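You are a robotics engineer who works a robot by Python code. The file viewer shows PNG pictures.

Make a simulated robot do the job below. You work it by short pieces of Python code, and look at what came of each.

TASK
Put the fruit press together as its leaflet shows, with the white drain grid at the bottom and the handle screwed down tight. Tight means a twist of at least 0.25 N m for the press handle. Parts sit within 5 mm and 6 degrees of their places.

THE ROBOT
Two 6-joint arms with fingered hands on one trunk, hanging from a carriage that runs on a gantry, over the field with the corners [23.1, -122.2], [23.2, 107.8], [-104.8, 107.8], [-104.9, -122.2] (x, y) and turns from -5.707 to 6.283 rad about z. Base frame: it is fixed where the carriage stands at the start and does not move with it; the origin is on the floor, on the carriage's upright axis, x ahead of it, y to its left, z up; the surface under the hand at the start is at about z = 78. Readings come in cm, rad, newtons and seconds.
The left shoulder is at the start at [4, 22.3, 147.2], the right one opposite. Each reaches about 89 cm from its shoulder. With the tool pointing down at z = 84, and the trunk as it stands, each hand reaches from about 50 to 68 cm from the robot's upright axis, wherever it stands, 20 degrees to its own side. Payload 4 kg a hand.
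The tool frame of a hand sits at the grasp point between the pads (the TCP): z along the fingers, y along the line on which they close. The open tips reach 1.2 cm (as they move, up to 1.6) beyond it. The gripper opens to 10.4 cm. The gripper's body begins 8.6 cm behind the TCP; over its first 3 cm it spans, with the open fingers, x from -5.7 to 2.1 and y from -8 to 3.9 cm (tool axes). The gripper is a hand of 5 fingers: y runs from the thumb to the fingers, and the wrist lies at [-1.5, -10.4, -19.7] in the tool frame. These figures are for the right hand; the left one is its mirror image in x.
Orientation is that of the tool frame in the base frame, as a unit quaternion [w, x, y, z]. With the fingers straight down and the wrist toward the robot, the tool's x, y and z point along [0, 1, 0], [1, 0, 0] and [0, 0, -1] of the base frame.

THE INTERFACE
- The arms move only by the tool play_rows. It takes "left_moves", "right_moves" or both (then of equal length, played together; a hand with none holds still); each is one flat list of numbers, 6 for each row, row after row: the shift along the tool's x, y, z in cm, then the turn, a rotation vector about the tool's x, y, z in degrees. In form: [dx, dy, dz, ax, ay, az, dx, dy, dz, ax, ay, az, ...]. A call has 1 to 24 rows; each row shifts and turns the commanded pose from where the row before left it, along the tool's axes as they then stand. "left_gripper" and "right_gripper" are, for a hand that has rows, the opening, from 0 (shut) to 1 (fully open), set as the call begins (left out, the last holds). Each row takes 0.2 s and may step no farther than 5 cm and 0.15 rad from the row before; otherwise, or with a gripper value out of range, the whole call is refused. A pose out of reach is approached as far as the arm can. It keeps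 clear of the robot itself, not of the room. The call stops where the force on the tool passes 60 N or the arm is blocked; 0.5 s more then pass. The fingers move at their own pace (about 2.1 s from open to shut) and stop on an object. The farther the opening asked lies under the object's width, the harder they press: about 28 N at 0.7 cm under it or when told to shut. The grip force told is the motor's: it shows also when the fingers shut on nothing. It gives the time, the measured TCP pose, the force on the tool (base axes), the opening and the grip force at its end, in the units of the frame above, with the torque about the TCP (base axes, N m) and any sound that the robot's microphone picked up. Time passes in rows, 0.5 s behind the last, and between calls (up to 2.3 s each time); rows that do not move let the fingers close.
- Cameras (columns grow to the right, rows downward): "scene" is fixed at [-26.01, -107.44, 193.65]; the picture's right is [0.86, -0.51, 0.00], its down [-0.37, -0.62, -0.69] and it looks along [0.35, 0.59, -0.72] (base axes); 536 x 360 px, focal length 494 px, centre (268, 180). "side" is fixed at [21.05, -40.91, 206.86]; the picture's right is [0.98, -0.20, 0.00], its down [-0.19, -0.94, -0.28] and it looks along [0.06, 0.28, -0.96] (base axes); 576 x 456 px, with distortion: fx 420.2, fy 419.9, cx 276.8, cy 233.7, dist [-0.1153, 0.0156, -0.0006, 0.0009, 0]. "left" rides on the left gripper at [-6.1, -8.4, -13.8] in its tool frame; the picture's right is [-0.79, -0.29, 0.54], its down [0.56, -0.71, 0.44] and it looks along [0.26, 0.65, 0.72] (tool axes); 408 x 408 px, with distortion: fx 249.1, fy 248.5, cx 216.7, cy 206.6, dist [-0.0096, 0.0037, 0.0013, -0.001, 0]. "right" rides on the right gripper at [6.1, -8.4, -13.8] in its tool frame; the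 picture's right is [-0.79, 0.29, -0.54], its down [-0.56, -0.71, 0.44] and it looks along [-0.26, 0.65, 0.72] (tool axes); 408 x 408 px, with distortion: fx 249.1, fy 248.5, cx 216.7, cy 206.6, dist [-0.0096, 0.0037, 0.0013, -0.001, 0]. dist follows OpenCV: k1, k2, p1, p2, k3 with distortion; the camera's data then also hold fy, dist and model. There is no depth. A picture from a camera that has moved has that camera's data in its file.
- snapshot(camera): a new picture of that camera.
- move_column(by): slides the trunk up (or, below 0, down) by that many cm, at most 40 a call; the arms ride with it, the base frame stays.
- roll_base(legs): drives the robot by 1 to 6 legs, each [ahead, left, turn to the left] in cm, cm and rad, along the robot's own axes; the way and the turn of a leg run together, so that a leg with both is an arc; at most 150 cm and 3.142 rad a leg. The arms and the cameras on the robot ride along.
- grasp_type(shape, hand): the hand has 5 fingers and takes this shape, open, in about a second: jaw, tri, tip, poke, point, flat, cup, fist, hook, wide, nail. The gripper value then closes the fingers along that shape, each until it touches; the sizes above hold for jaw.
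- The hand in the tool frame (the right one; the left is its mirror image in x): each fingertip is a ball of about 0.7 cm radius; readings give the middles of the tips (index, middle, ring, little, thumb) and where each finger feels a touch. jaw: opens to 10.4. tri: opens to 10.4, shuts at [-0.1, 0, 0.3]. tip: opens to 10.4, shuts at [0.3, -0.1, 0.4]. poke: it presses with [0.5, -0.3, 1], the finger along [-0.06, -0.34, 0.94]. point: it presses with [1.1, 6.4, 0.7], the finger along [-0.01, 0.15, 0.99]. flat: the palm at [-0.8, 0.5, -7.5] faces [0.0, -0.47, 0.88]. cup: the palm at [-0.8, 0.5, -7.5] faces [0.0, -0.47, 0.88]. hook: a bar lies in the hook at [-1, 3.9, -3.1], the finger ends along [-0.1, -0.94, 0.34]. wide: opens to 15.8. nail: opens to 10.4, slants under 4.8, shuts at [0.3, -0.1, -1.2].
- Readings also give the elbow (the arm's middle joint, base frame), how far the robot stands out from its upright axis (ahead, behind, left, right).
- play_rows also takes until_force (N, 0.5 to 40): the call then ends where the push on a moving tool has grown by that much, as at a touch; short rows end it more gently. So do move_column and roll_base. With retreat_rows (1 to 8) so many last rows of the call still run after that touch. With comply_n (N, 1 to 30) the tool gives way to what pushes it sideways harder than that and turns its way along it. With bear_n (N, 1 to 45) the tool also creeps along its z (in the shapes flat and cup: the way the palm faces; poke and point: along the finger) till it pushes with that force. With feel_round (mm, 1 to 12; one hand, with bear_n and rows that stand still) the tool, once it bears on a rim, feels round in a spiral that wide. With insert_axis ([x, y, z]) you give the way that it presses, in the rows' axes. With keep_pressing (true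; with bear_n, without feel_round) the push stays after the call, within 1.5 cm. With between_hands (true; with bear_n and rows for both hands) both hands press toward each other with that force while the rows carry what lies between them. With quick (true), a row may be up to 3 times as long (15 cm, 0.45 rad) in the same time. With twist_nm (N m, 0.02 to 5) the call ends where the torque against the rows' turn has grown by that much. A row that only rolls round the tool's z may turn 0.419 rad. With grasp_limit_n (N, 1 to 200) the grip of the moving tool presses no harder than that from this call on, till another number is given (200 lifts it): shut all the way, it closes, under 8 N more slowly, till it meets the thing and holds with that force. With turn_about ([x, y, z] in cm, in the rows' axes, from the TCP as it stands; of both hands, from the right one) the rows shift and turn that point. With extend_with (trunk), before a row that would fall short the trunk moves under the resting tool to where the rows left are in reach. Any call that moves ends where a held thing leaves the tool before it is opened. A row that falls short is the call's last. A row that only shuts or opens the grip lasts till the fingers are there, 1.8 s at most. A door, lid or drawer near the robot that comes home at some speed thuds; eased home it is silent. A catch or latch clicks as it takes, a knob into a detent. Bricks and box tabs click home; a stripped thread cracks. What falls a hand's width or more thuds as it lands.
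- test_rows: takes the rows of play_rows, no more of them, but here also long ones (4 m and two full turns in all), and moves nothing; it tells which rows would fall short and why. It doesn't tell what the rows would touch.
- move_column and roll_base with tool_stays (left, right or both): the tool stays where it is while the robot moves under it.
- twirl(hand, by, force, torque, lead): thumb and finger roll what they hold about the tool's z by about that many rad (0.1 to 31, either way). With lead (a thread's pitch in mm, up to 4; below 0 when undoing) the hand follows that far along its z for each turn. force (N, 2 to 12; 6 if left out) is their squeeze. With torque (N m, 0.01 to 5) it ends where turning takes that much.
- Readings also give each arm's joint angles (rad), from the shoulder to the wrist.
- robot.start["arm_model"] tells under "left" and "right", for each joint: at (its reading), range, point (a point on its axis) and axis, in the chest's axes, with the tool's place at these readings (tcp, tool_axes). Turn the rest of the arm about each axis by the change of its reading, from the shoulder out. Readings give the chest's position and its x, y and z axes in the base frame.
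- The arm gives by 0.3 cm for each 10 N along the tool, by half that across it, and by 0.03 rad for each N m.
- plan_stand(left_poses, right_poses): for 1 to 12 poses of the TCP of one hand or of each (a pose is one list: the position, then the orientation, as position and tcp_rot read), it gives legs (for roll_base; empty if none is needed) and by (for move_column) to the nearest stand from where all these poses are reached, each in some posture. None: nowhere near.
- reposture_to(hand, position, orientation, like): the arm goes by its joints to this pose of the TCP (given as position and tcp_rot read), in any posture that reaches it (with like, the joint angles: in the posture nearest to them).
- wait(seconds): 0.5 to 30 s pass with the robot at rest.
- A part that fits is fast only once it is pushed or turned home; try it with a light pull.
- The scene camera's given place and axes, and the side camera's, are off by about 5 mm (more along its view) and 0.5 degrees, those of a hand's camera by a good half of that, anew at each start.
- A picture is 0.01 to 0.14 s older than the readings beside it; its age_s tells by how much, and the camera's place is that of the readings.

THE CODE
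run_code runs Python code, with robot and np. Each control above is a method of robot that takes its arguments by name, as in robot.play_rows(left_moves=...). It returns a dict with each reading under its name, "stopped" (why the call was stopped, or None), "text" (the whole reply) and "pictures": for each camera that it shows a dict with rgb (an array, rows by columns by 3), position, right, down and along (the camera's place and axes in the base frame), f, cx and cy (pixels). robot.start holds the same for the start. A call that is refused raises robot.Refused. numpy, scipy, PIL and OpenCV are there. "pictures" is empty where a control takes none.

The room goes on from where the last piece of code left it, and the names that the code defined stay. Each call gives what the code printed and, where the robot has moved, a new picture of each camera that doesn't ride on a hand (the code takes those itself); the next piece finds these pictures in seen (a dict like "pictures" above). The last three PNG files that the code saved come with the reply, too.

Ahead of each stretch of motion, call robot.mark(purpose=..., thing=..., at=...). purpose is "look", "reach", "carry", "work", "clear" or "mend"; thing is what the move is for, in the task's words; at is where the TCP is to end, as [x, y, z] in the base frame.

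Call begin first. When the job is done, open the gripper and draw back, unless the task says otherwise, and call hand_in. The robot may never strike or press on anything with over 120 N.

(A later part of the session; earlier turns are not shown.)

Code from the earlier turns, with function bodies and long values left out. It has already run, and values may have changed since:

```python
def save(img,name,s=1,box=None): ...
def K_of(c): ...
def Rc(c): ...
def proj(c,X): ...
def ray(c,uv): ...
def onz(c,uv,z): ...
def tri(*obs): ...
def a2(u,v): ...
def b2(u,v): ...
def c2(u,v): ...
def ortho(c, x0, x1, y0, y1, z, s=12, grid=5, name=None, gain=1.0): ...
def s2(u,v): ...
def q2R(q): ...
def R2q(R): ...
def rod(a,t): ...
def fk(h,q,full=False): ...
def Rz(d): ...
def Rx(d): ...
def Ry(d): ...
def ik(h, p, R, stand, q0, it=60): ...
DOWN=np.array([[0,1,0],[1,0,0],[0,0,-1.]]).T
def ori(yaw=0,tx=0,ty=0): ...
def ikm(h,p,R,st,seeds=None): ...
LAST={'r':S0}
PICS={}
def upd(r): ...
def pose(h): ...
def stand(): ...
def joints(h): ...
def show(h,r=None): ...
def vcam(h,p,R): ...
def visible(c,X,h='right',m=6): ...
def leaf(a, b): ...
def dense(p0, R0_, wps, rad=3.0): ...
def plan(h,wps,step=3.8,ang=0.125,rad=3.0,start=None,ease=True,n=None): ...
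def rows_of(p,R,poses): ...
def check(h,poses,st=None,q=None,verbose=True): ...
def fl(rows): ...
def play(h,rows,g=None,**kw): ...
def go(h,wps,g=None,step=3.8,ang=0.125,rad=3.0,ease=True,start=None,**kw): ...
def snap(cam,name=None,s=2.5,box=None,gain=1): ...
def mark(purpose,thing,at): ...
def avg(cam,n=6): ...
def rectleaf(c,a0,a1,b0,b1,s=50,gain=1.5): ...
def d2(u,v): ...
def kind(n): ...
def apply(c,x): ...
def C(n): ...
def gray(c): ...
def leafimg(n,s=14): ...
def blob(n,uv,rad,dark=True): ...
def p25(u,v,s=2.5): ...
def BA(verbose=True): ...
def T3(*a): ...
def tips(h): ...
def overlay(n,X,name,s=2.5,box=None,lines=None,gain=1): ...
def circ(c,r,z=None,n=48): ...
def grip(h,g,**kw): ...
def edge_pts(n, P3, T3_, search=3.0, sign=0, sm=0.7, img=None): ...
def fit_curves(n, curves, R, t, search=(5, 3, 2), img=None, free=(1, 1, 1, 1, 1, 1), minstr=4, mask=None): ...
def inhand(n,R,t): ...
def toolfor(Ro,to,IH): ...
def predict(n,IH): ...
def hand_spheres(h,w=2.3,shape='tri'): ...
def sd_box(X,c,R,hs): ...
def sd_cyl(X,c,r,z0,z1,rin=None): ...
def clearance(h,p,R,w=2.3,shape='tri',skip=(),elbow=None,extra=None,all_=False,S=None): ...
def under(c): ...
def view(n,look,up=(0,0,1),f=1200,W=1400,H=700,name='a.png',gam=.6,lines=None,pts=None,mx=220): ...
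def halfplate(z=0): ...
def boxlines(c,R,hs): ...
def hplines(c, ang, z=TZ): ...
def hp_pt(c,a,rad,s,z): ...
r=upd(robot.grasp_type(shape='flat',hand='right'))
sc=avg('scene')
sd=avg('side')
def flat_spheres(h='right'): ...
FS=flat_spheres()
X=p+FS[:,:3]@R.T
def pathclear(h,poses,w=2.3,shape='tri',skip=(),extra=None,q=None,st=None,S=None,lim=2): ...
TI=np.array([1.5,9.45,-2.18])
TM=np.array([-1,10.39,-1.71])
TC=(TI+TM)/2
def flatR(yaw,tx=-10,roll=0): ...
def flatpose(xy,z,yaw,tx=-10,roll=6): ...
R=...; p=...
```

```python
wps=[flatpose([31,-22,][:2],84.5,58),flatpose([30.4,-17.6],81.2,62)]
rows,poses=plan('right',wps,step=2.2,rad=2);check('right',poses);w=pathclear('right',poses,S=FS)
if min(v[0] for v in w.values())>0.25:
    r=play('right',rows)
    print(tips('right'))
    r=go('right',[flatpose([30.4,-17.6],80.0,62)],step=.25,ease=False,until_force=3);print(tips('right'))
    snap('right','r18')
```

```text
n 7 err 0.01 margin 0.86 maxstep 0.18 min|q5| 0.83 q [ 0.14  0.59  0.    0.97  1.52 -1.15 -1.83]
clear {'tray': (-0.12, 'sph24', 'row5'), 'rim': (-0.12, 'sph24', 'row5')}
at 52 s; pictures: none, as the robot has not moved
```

```python
wps=[flatpose([31,-23],86,54),flatpose([30.4,-21],81.4,64),flatpose([30.4,-17.6],81.0,64)]
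rows,poses=plan('right',wps,step=2.2,rad=1.5);check('right',poses);w=pathclear('right',poses,S=FS)
if min(v[0] for v in w.values())>0.25:
    r=play('right',rows)
    print(tips('right'))
    r=go('right',[flatpose([30.4,-17.6],80.0,64)],step=.25,ease=False,until_force=3);print(tips('right'))
    snap('right','r18')
```

```text
n 8 err 0.01 margin 0.74 maxstep 0.21 min|q5| 0.82 q [ 0.19  0.58  0.    0.9   1.51 -1.19 -1.89]
clear {'tray': (0.41, 'sph24', 'row7'), 'rim': (0.41, 'sph24', 'row7')}
right t 54.0 p [ 26.77 -26.57  77.42] z [ 0.17  0.11 -0.98] yaw 64.8 F [-0.4, 0.2, -0.5] T [-0.02, 0.02, 0.0] w 9.63 g 0.1 stop None
[[ 29.09 -17.6   81.29]
 [ 31.71 -17.77  81.24]
 [ 33.54 -19.76  81.81]
 [ 34.59 -22.92  82.77]
 [ 24.73 -20.3   82.64]]
n 5 err 0.01 margin 0.77 maxstep 0.03 min|q5| 1.19 q [ 0.23  0.56  0.    0.8   1.5  -1.19 -1.95]
right t 55.5 p [ 26.9  -26.25  76.49] z [ 0.17  0.12 -0.98] yaw 65.1 F [-0.6, 0.2, 1.0] T [0.08, -0.02, -0.02] w 9.63 g 0.0 stop None
    right_touch: [-, [-0.94, 10.5, -1.4], -, -, -]
[[ 29.17 -17.3   80.43]
 [ 31.8  -17.45  80.37]
 [ 33.64 -19.43  80.91]
 [ 34.72 -22.59  81.85]
 [ 24.83 -20.04  81.77]]
at 56 s; pictures: scene, side, r18.png
```

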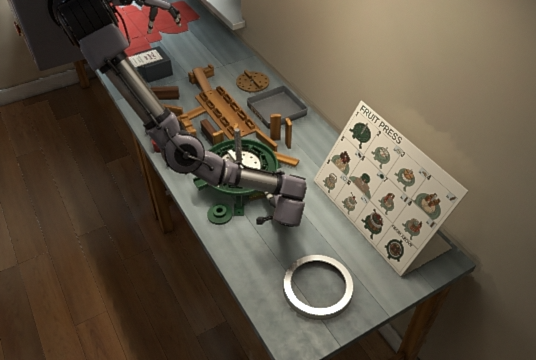

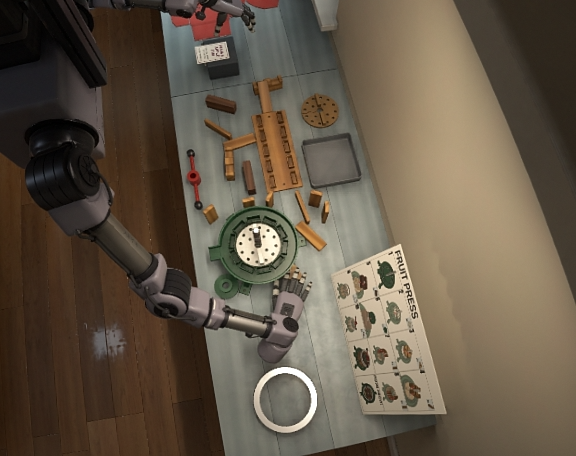

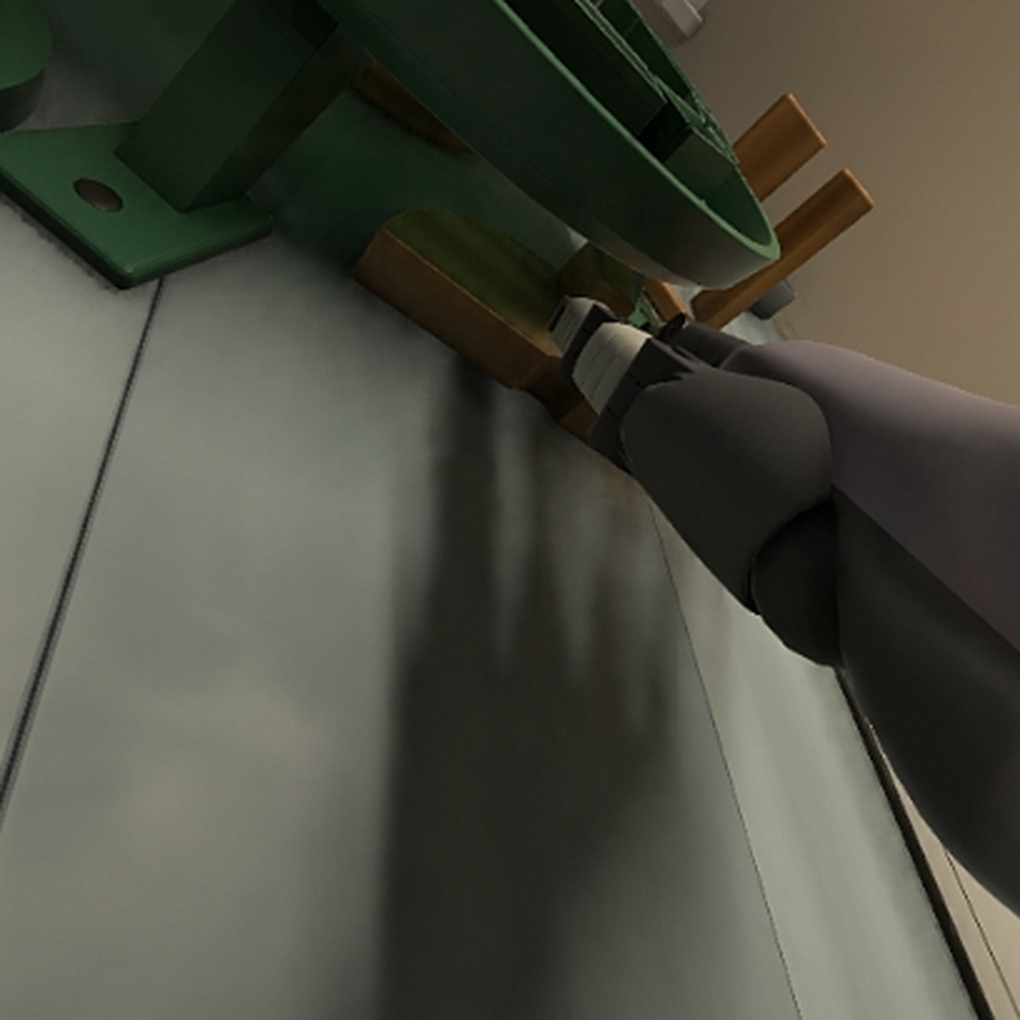

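```python
mark('work','half of the press plate',[22,-32,76.5])
p,R=pose('right');tc=p+R@TC;print(tc)
def about(dxy,dyaw,p,R,tc):
    R2=Rz(dyaw)@R;return tc+np.r_[dxy,0]-R2@(R.T@(tc-p)),R2
rows,poses=plan('right',[about([1.0,-5],-18,p,R,tc)],step=.7,ang=.05,ease=False)
r=play('right',np.vstack([np.zeros((4,6)),rows]),bear_n=5);print(tips('right'))
snap('right','r19');save(snap('side')['rgb'],'a.png',8,(240,230,350,340))
```

```text
[ 30.47 -17.51  80.11]
right t 58.2 p [ 25.34 -29.83  76.21] z [ 0.2   0.06 -0.98] yaw 47.1 F [0.2, 0.0, -0.9] T [-0.02, 0.01, 0.01] w 0.02 g 0.0 stop None
[[ 30.13 -22.19  79.82]
 [ 32.74 -22.92  80.13]
 [ 33.84 -25.44  80.67]
 [ 33.89 -28.78  81.6 ]
 [ 25.28 -23.29  81.51]]
at 58 s; pictures: scene, side, r19.png, a.png
```

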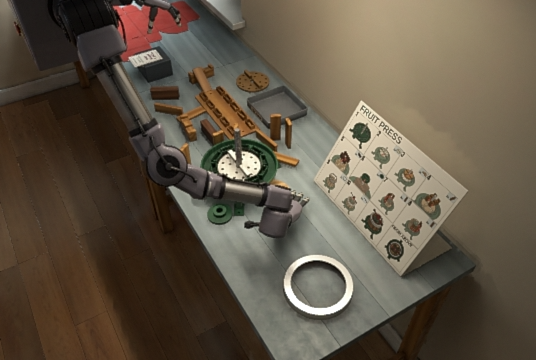

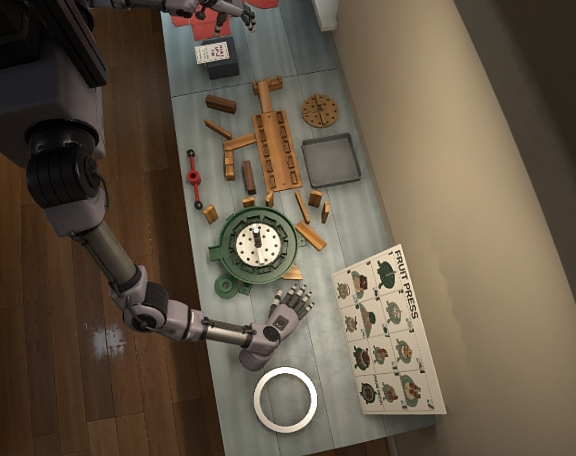

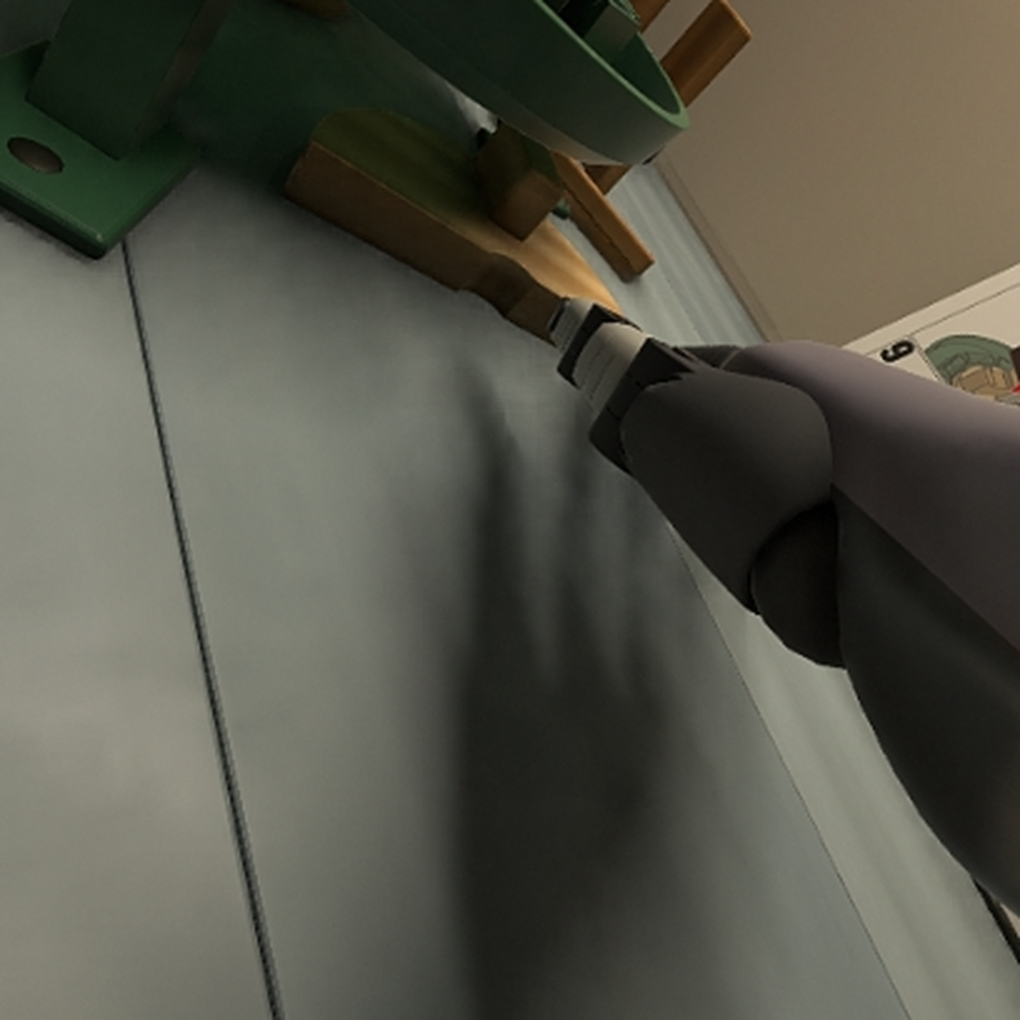

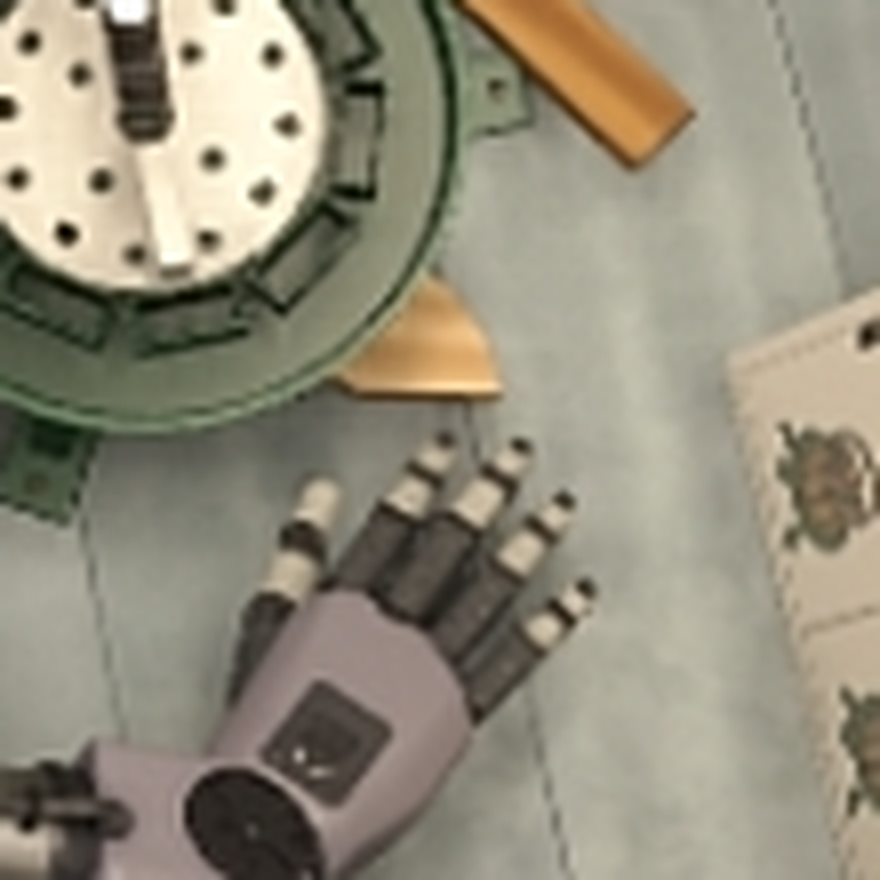

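```python
print(LAST['r']['right_fingertips'])
mark('mend','half of the press plate',[26.9,-26,76.3])
wps=[flatpose([31,-21.3],81.0,58),flatpose([30.5,-17.3],80.8,64)]
rows,poses=plan('right',wps,step=1.8,rad=1.);check('right',poses);w=pathclear('right',poses,S=FS)
r=play('right',rows,g=1.0);print(r['right_fingertips'],tips('right'))
p,R=pose('right')
r=go('right',[(p+[0,0,-1.3],R)],step=.25,ease=False,until_force=9);print(r['right_fingertips'])
```

```text
[[1.48, 9.36, -2.12], [-0.93, 10.64, -1.95], [-3.51, 9.66, -2.42], [-5.94, 7.45, -3.52], [4.02, 5.62, -4.8]]
n 6 err 0.00 margin 0.80 maxstep 0.10 min|q5| 0.99 q [ 0.19  0.57  0.    0.89  1.5  -1.19 -1.89]
clear {'table': (1.23, 'sph12', 'row0'), 'tray': (0.55, 'sph25', 'row5'), 'rim': (0.55, 'sph25', 'row5')}
right t 59.8 p [ 26.84 -25.85  77.15] z [ 0.17  0.1  -0.98] yaw 65.0 F [0.2, -0.6, 0.4] T [-0.01, -0.03, 0.01] w 0.02 g 0.0 stop None
[[1.51, 9.39, -2.1], [-0.93, 10.64, -1.95], [-3.51, 9.66, -2.42], [-5.94, 7.45, -3.52], [4.02, 5.62, -4.8]] [[ 29.06 -17.01  80.58]
 [ 31.79 -16.94  80.89]
 [ 33.61 -18.99  81.47]
 [ 34.67 -22.14  82.44]
 [ 24.8  -19.56  82.35]]
n 6 err 0.01 margin 0.77 maxstep 0.02 min|q5| 1.18 q [ 0.23  0.54  0.    0.81  1.48 -1.18 -1.94]
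right t 61.5 p [ 27.06 -25.99  76.17] z [ 0.17  0.12 -0.98] yaw 65.0 F [-0.6, -0.3, 4.8] T [0.33, -0.14, -0.03] w 9.6 g 0.2 stop None
    right_touch: [[1.68, 9.63, -2.24], [-0.91, 10.66, -1.73], -, -, -]
[[1.56, 9.7, -2.63], [-1.04, 10.83, -2.17], [-3.51, 9.66, -2.42], [-5.94, 7.45, -3.52], [4.02, 5.62, -4.8]]
at 61 s; pictures: scene, side
```

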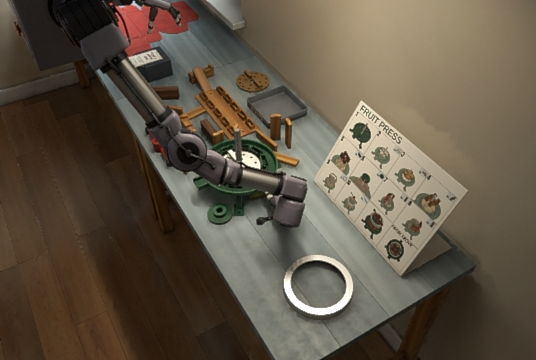

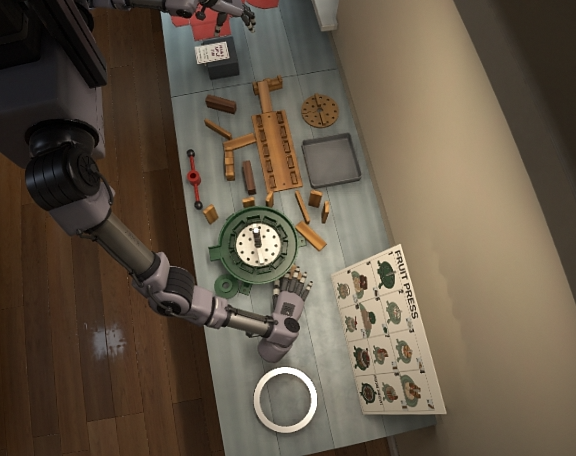

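```python
c0=snap('side')
p,R=pose('right')
rows=rows_of(p,R,[(p+[0,0,-.2],R),(p+[0,0,-.45],R)]+[(p+[.1*k,-.4*k,-.45],R) for k in(1,2,3,4)]+[(p+[.4,-1.6,-.45],R)]*3)
r=play('right',rows);print(r['right_fingertips'],tips('right'))
c1=snap('side');snap('right','r20')
save(np.hstack([c0['rgb'][250:310,270:330],c1['rgb'][250:310,270:330]]),'a.png',10)
```

```text
right t 63.8 p [ 27.42 -27.16  75.95] z [ 0.18  0.14 -0.97] yaw 65.5 F [-0.8, 3.8, 10.4] T [0.76, -0.4, 0.23] w 0.02 g 0.0 stop None
    right_touch: [[1.65, 9.61, -2.09], [-0.93, 10.6, -1.54], -, -, -]
[[1.48, 9.7, -2.55], [-1.08, 10.68, -2.08], [-3.51, 9.66, -2.42], [-5.94, 7.45, -3.52], [4.02, 5.62, -4.8]] [[ 29.58 -18.21  80.2 ]
 [ 32.36 -18.38  80.21]
 [ 34.06 -20.39  80.59]
 [ 35.14 -23.55  81.48]
 [ 25.24 -21.06  81.32]]
at 64 s; pictures: scene, side, r20.png, a.png
```

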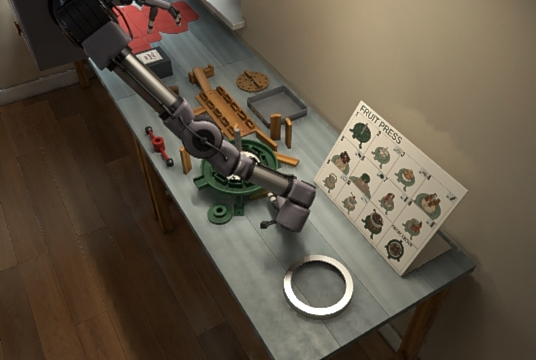

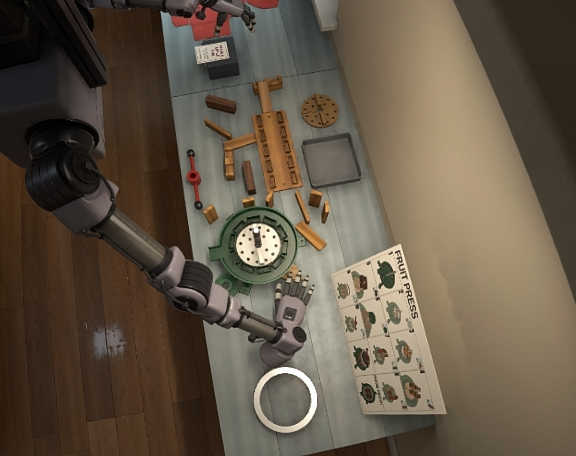

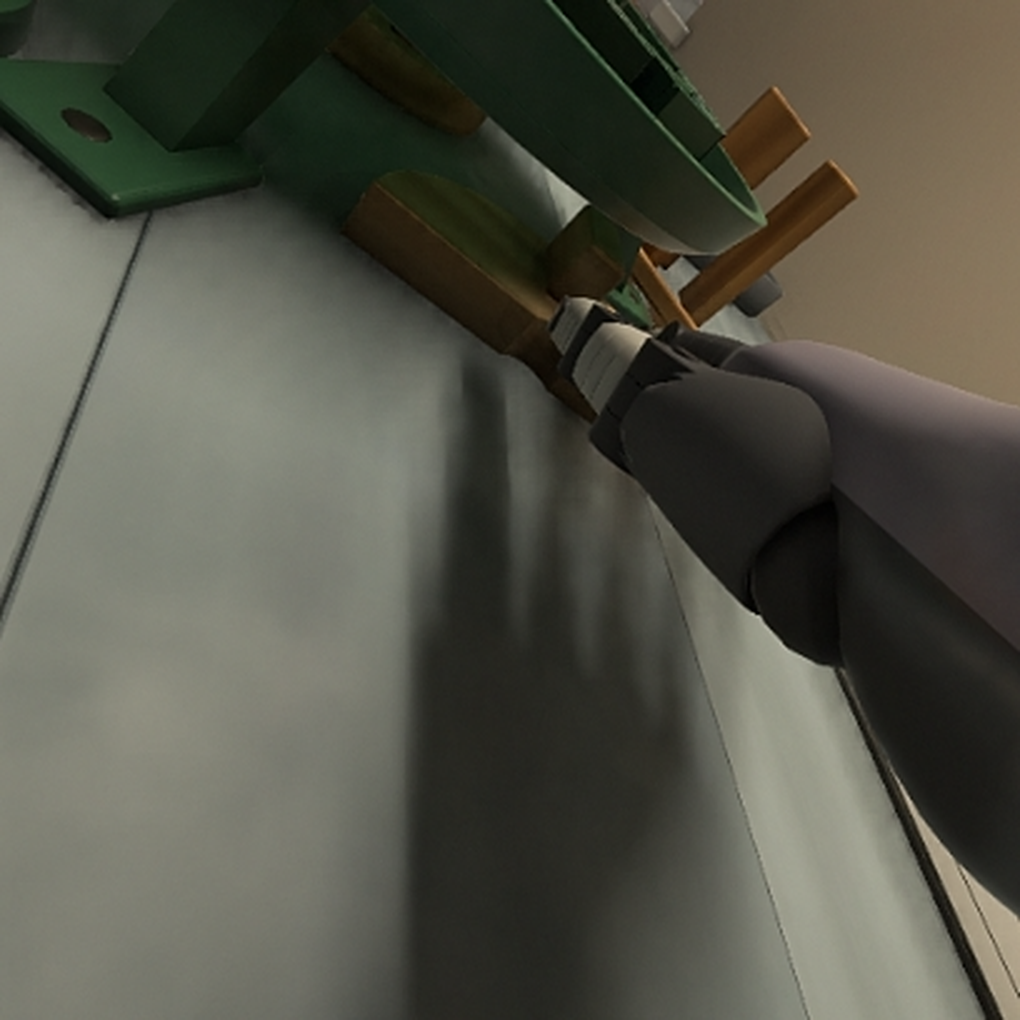

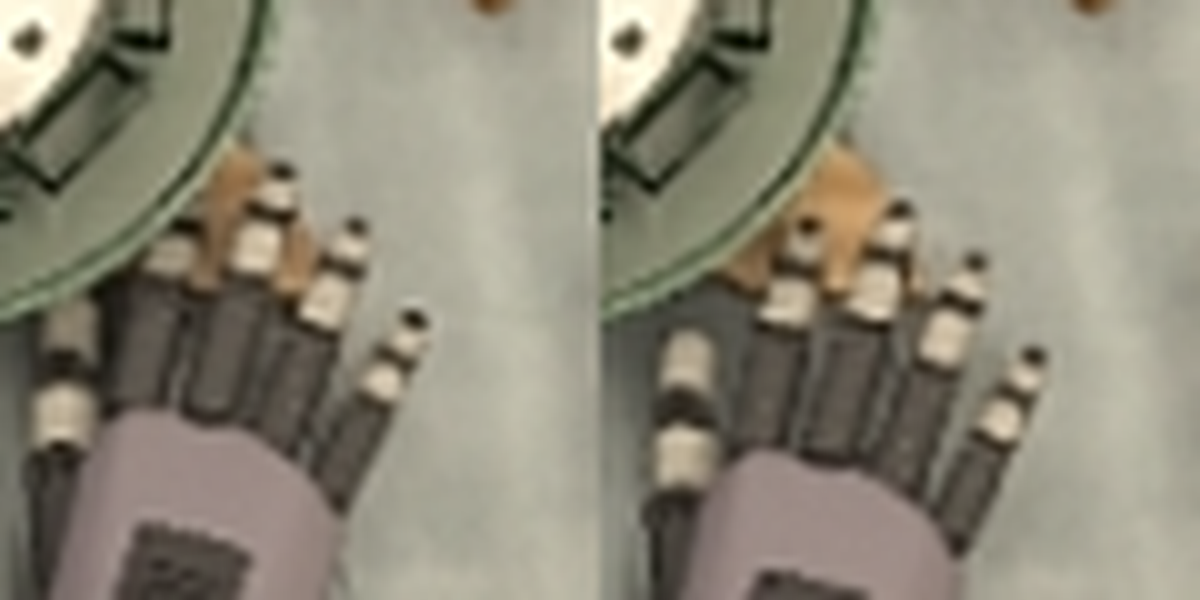

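```python
print(stand(),joints('right'))
print(onz(C('r19'),[p25(311,140),p25(497,253),p25(530,276)],79.7),onz(C('r17'),[p25(533,531),p25(239,500),p25(392,510),p25(432,515)],79.7))
def hplines(c,ang,z=78.1):
    R=Rz(ang-90);t=np.r_[c[:2],z]
    return [halfplate(0)@R.T+t,halfplate(1.6)@R.T+t]+boxlines(t+R@[0,4.2,1.6+.9],R,[.7,1.5,.9])
Ac=np.array([26.55,-19.7]);aA=78.3
overlay('r19',None,'a.png',4,(60,0,320,180),hplines(Ac,aA),1.6);overlay('r17',None,'b.png',5,(70,150,270,260),hplines(Ac,aA),1.6)
def leanR(yaw,lean=0,tx=0): return Rz(yaw)@Rx(lean)@DOWN@Rx(tx)   # lean>0: top toward the tool's -x
for ph in(33,40,48):
  for ln in(15,20,25):
    R=leanR(ph,ln);p=np.r_[Ac+3.87*Rz(ph)[:2,0],79.6]
    print(ph,ln,R[:,2],clearance('right',p,R,7.3,all_=1.2),clearance('right',p-2*R[:,2],R,7.3,all_=1.2),clearance('right',p,R,5.2,all_=1.2))
```

```text
(-13.92, 17.28, 141.06, 0.005729577932209639) [ 0.42  0.55  0.    0.46  1.5  -1.25 -2.15]
[[ 20.35 -17.15  79.7 ]
 [ 26.33 -18.25  79.7 ]
 [ 27.65 -18.68  79.7 ]] [[ 33.08 -20.23  79.7 ]
 [ 20.2  -17.4   79.7 ]
 [ 25.94 -18.35  79.7 ]
 [ 27.75 -18.78  79.7 ]]
33 15 [-0.14  0.22 -0.97] {'table': (0.09, 4), 'tray': (0.03, 18), 'rim': (0.03, 18)} {'tray': (0.58, 17), 'rim': (0.48, 18)} {'table': (0.09, 4), 'tray': (-0.09, 18), 'rim': (-0.09, 18)}
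33 20 [-0.19  0.29 -0.94] {'table': (0.02, 4), 'tray': (0.34, 18), 'rim': (0.34, 18)} {'tray': (0.85, 17), 'rim': (0.85, 17)} {'table': (0.02, 4), 'tray': (0.21, 18), 'rim': (0.21, 18)}
33 25 [-0.23  0.35 -0.91] {'table': (-0.05, 4), 'tray': (0.64, 18), 'rim': (0.64, 18)} {'tray': (1.13, 17), 'rim': (1.13, 17)} {'table': (-0.05, 4), 'tray': (0.52, 18), 'rim': (0.52, 18)}
40 15 [-0.17  0.2  -0.97] {'table': (0.09, 4), 'tray': (-0.07, 3), 'rim': (-0.24, 3)} {'tray': (0.27, 1), 'rim': (0.25, 2)} {'table': (0.09, 4), 'tray': (-0.16, 3), 'rim': (-0.35, 3)}
40 20 [-0.22  0.26 -0.94] {'table': (0.02, 4), 'tray': (0.25, 2), 'rim': (0.18, 3)} {'tray': (0.49, 1), 'rim': (0.49, 1)} {'table': (0.02, 4), 'tray': (0.05, 2), 'rim': (0.05, 2)}
40 25 [-0.27  0.32 -0.91] {'table': (-0.05, 4), 'tray': (0.47, 2), 'rim': (0.47, 2)} {'tray': (0.73, 1), 'rim': (0.73, 1)} {'table': (-0.05, 4), 'tray': (0.26, 2), 'rim': (0.26, 2)}
48 15 [-0.19  0.17 -0.97] {'table': (0.09, 4), 'tray': (-0.54, 3), 'rim': (-1.32, 3)} {'tray': (-0.43, 2), 'rim': (-0.93, 2)} {'table': (0.09, 4), 'tray': (-0.54, 3), 'rim': (-1.4, 3)}
48 20 [-0.25  0.23 -0.94] {'table': (0.02, 4), 'tray': (-0.53, 3), 'rim': (-0.89, 3)} {'tray': (-0.28, 2), 'rim': (-0.51, 2)} {'table': (0.02, 4), 'tray': (-0.56, 3), 'rim': (-0.96, 3)}
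48 25 [-0.31  0.28 -0.91] {'table': (-0.05, 4), 'tray': (-0.32, 3), 'rim': (-0.46, 3)} {'tray': (-0.09, 1), 'rim': (-0.09, 1)} {'table': (-0.05, 4), 'tray': (-0.38, 3), 'rim': (-0.53, 3)}
at 64 s; pictures: a.png, b.png
```

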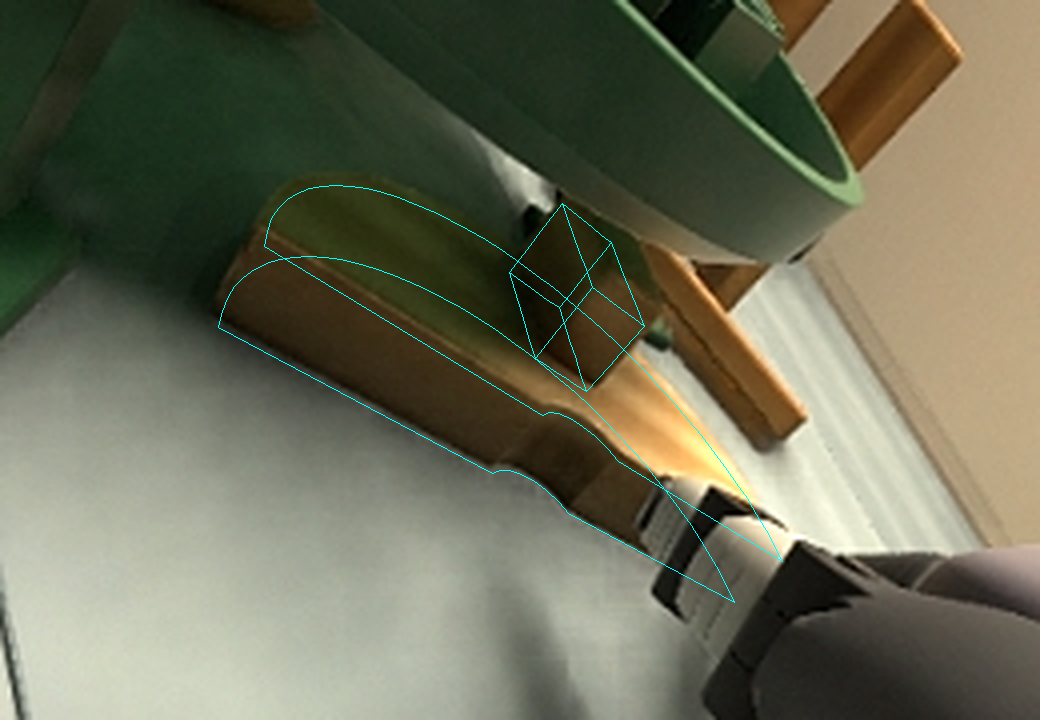

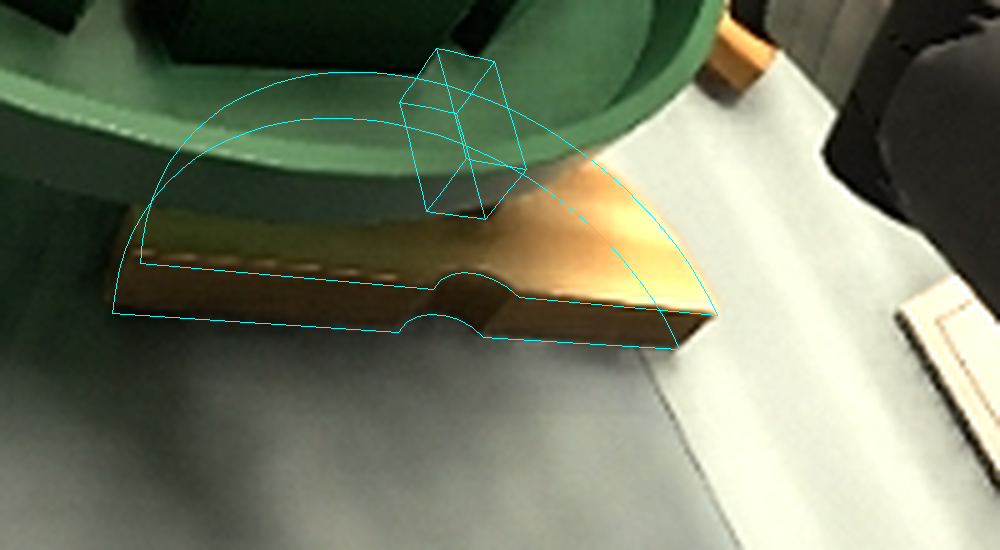

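```python
Ac=np.array([26.6,-19.45]);aA=77.5
RA=leanR(35,28);gA=np.r_[Ac+3.87*Rz(39)[:2,0],79.35]-RA@[.3,0,0]*[1,1,0]
pre=gA-7*RA[:,2]+[0,-1,0]
p,R=pose('right')
wps=[(p+[0,-1.5,1.3],R),(p+[0,-5,3.5],R),(pre,RA)]
rows,poses=plan('right',wps,step=2.5,rad=1.2);check('right',poses);w=pathclear('right',poses,S=FS)
print(gA,clearance('right',gA,RA,7.3,'tip',all_=1.5),clearance('right',gA,RA,5.2,'tip',all_=1.5),clearance('right',pre,RA,10.4,'tip',all_=1.5))
mark('mend','half of the press plate',gA)
if min(v[0] for v in w.values())>0.2:
    r=play('right',rows)
    r=upd(robot.grasp_type(shape='tip',hand='right'));print(r['right_fingertips'])
    r=go('right',[(gA-2.6*RA[:,2],RA)],g=.70,step=1.5);print(r['right_fingertips'],tips('right'))
    snap('right','r21');overlay('r21',tips('right'),'a.png',lines=hplines(Ac,aA),gain=1.5)
```

```text
n 11 err 0.19 margin 0.39 maxstep 0.26 min|q5| 1.26 q [ 0.31  0.53  0.    1.05  1.31 -1.37 -0.85]
clear {'table': (1.64, 'sph12', 'row0'), 'tray': (1.83, 'sph24', 'row0'), 'rim': (1.83, 'sph24', 'row0')}
[ 29.76 -17.23  79.35] {'table': (0.11, 14), 'tray': (0.73, 16), 'rim': (0.73, 16)} {'table': (0.11, 14), 'tray': (0.61, 16), 'rim': (0.61, 16)} {}
right t 65.1 p [ 27.38 -31.13  78.31] z [ 0.16  0.11 -0.98] yaw 65.1 F [0.3, 0.0, 0.4] T [0.07, 0.01, 0.01] w 9.6 g 0.0 stop None
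    right hand out of reach, approached as far as the arm can: row 3 (row 3: the arm is stretched; short by 1.2 cm and 0.0 rad)
[[1.09, 5.81, 0.22], [-1.03, -0.36, -4.08], [-2.61, -0.7, -5.19], [-4.2, -0.9, -5.46], [2.84, -2.32, 0.42]]
n 11 err 0.00 margin 0.53 maxstep 0.16 min|q5| 1.29 q [ 0.29  0.46  0.    0.99  1.26 -1.3  -0.91]
right t 69.2 p [ 30.26 -18.14  81.58] z [-0.28  0.38 -0.88] yaw 35.1 F [0.4, 0.8, 1.1] T [-0.05, 0.0, 0.01] w 7.51 g 0.0 stop None
[[0.88, 4.13, 0.41], [-1.0, -0.34, -4.64], [-2.54, -0.69, -5.49], [-4.15, -1.03, -6.26], [0.04, -4.57, 0.35]] [[ 33.08 -14.97  81.59]
 [ 31.8  -20.84  85.19]
 [ 32.52 -22.48  85.2 ]
 [ 33.27 -24.13  85.12]
 [ 26.4  -20.61  81.35]]
at 69 s; pictures: scene, side, r21.png, a.png
```

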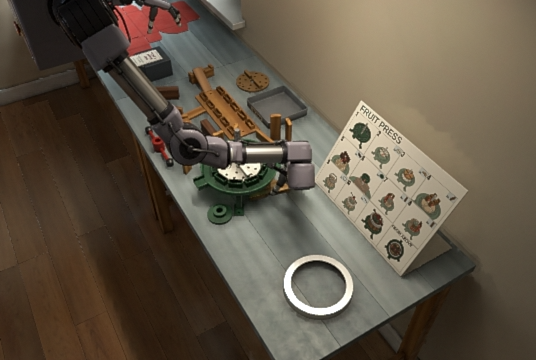

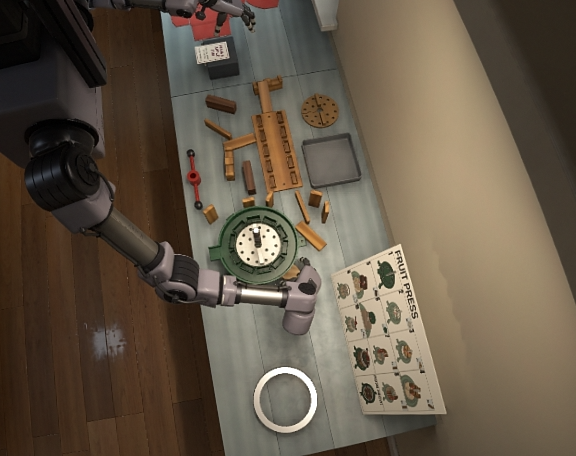

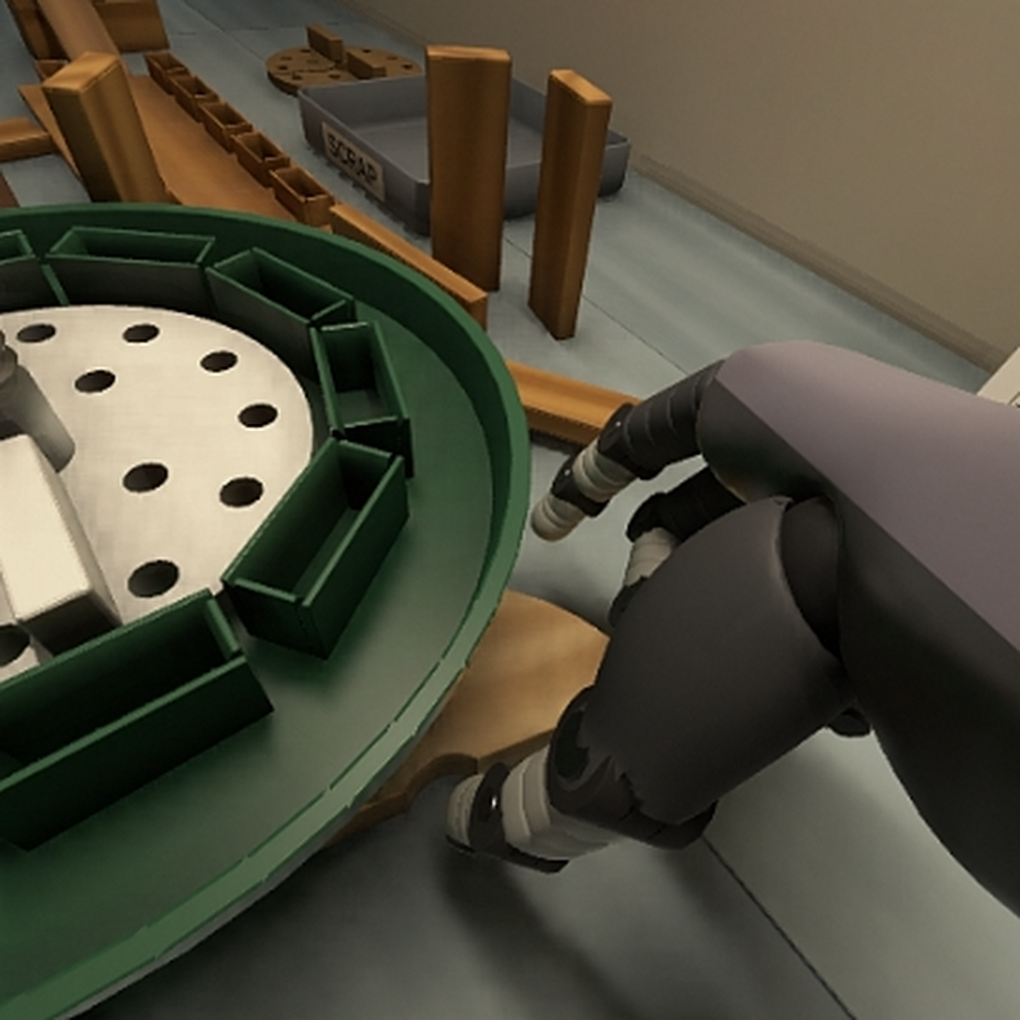

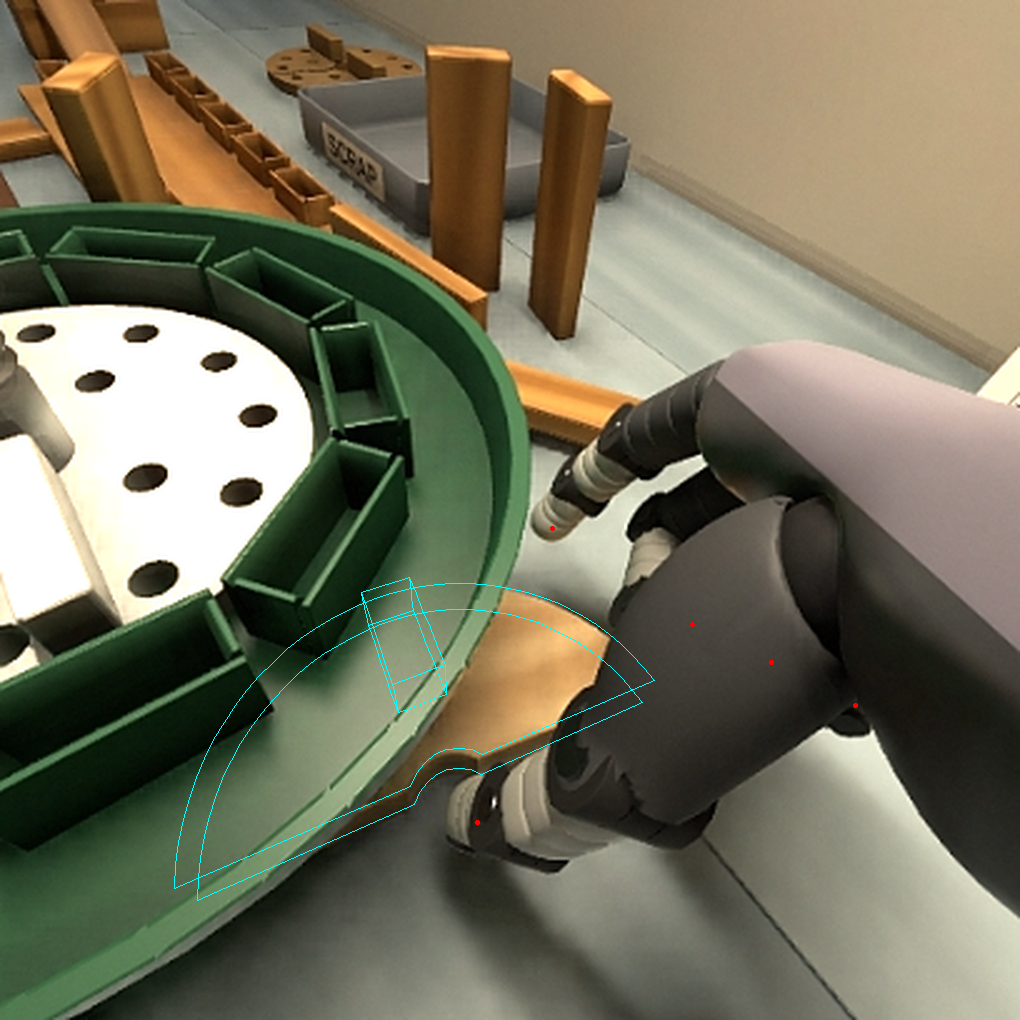

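```python
def play(h,rows,g=None,**kw):
    rows=np.atleast_2d(rows);nc=int(np.ceil(len(rows)/24))
    for ch in np.array_split(rows,nc):
        a={h+'_moves':fl(ch)}
        if np.abs(ch).sum()>6:
            t=robot.test_rows(**a)['text']
            if 'every row is in reach' not in t: raise Exception(t)
        if g is not None: a[h+'_gripper']=float(g)
        r=upd(robot.play_rows(**a,**kw))
        if 'out of reach' in r['text'] or (r['stopped'] and not any(k in kw for k in('until_force','twist_nm','feel_round'))):
            show(h,r);raise Exception('call ended early: '+str(r['stopped']))
        if r['stopped']: break
    show(h,r);return r
r=go('right',[(gA,RA)],step=.6,until_force=3);print(tips('right'))
r=grip('right',0.3,grasp_limit_n=12);print(tips('right'))
snap('right','r22')
```

```text
n 6 err 0.01 margin 0.70 maxstep 0.02 min|q5| 1.27 q [ 0.31  0.43  0.    0.9   1.26 -1.27 -0.98]
right t 70.9 p [ 29.78 -17.1   79.28] z [-0.27  0.38 -0.88] yaw 34.6 F [0.2, -0.2, 0.6] T [0.0, 0.04, 0.03] w 7.51 g 0.1 stop None
[[ 32.63 -13.96  79.31]
 [ 31.26 -19.8   82.91]
 [ 31.97 -21.45  82.94]
 [ 32.7  -23.11  82.86]
 [ 25.9  -19.53  79.02]]
right t 72.4 p [ 29.78 -17.12  79.29] z [-0.27  0.38 -0.88] yaw 34.5 F [-0.6, 0.4, 0.2] T [-0.01, 0.03, 0.0] w 4.81 g 12.2 stop None
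    right_touch: [[0.7, 2.31, 0.34], -, -, -, [0.06, -3.1, 0.29]]
[[0.79, 2.69, 0.45], [-0.96, -0.38, -5.23], [-2.61, -0.73, -6.13], [-4.17, -0.97, -6.66], [-0.06, -3.6, 0.29]]
[[ 31.48 -14.85  79.25]
 [ 31.36 -20.04  83.46]
 [ 32.13 -21.79  83.48]
 [ 32.86 -23.27  83.22]
 [ 26.77 -19.09  79.03]]
at 72 s; pictures: scene, side, r22.png
```

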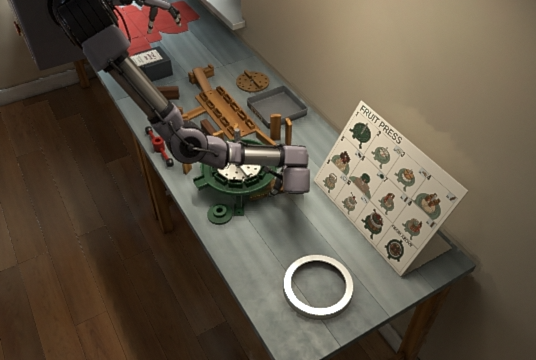

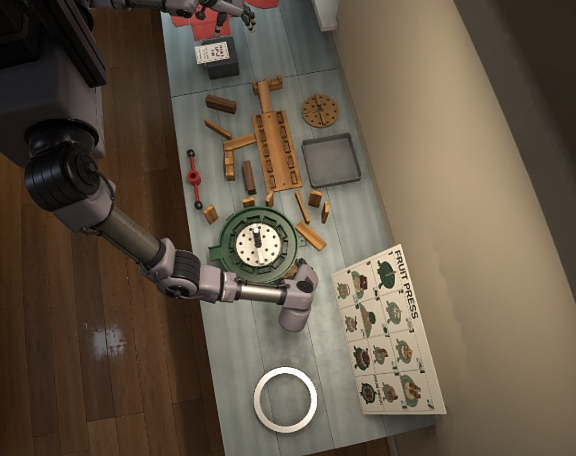

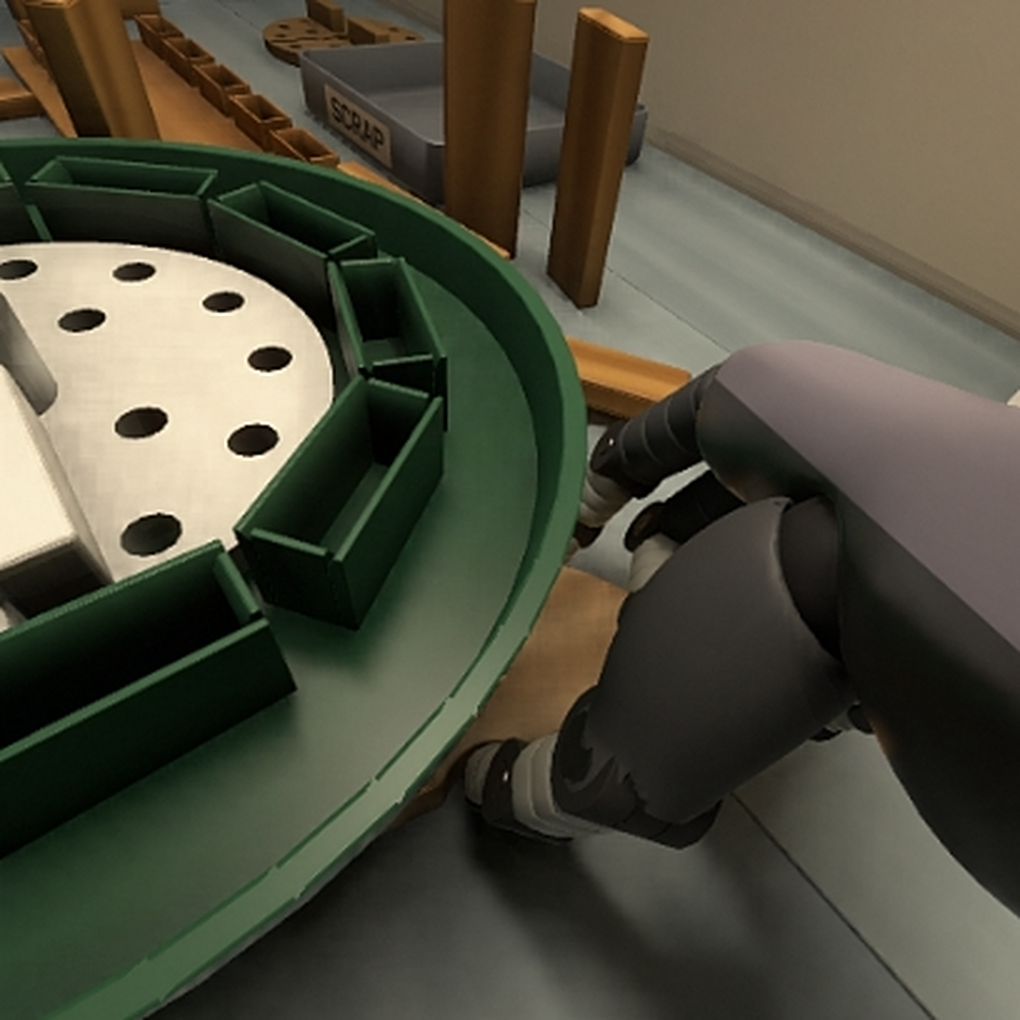

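```python
def check(h,poses,st=None,q=None,verbose=True):
    st=st or stand();q=joints(h) if q is None else q;wm=9;we=0;dj=0;m5=9;m3=9
    for p,R in poses:
        q2,e,m,el=ik(h,p,R,st,q);dj=max(dj,np.abs(q2-q).max());q=q2;wm=min(wm,m);we=max(we,e);m5=min(m5,abs(q[5]));m3=min(m3,q[3])
    if verbose: print('n',len(poses),'err %.2f margin %.2f maxstep %.2f min|q5| %.2f elbow %.2f'%(we,wm,dj,m5,m3),'q',q)
    return we,wm,q
print(ikm('right',[30.2,-27.5,81],ori(90),stand())[:3])
p,R=pose('right');D=np.r_[Ac,p[2]]
def moved(D2,da): return np.r_[D2,p[2]+.05]+Rz(da)@(p-D),Rz(da)@R
wps=[moved([27.6,-22.3],-14),moved([27,-26],-48),moved([26,-27.7],-77.5)]
rows,poses=plan('right',wps,step=1.5,ang=.11,rad=2.5);check('right',poses);w=pathclear('right',poses,5.2,'tip')
mark('work','half of the press plate',wps[-1][0])
r=play('right',rows)
snap('right','r23')
```

```text
(array([ 0.66,  0.47,  0.  ,  0.42,  0.97, -1.5 , -2.18]), 0.2625967705666381, 0.3847516271772307)
n 15 err 0.00 margin 0.78 maxstep 0.24 min|q5| 0.38 elbow 0.91 q [-0.17  0.45  0.    1.3   0.37 -0.38  0.89]
clear {'table': (0.07, 'sph14', 'row0'), 'tray': (1.03, 'sph16', 'row0'), 'rim': (1.03, 'sph16', 'row0')}
right t 75.9 p [ 29.07 -30.29  79.39] z [ 0.32  0.35 -0.88] yaw -42.6 F [0.2, 0.4, -0.4] T [0.02, 0.04, 0.0] w 4.79 g 10.9 stop None
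    right_touch: [[0.67, 2.26, 0.43], -, -, -, [0.02, -3.11, 0.3]]
at 76 s; pictures: scene, side, r23.png
```

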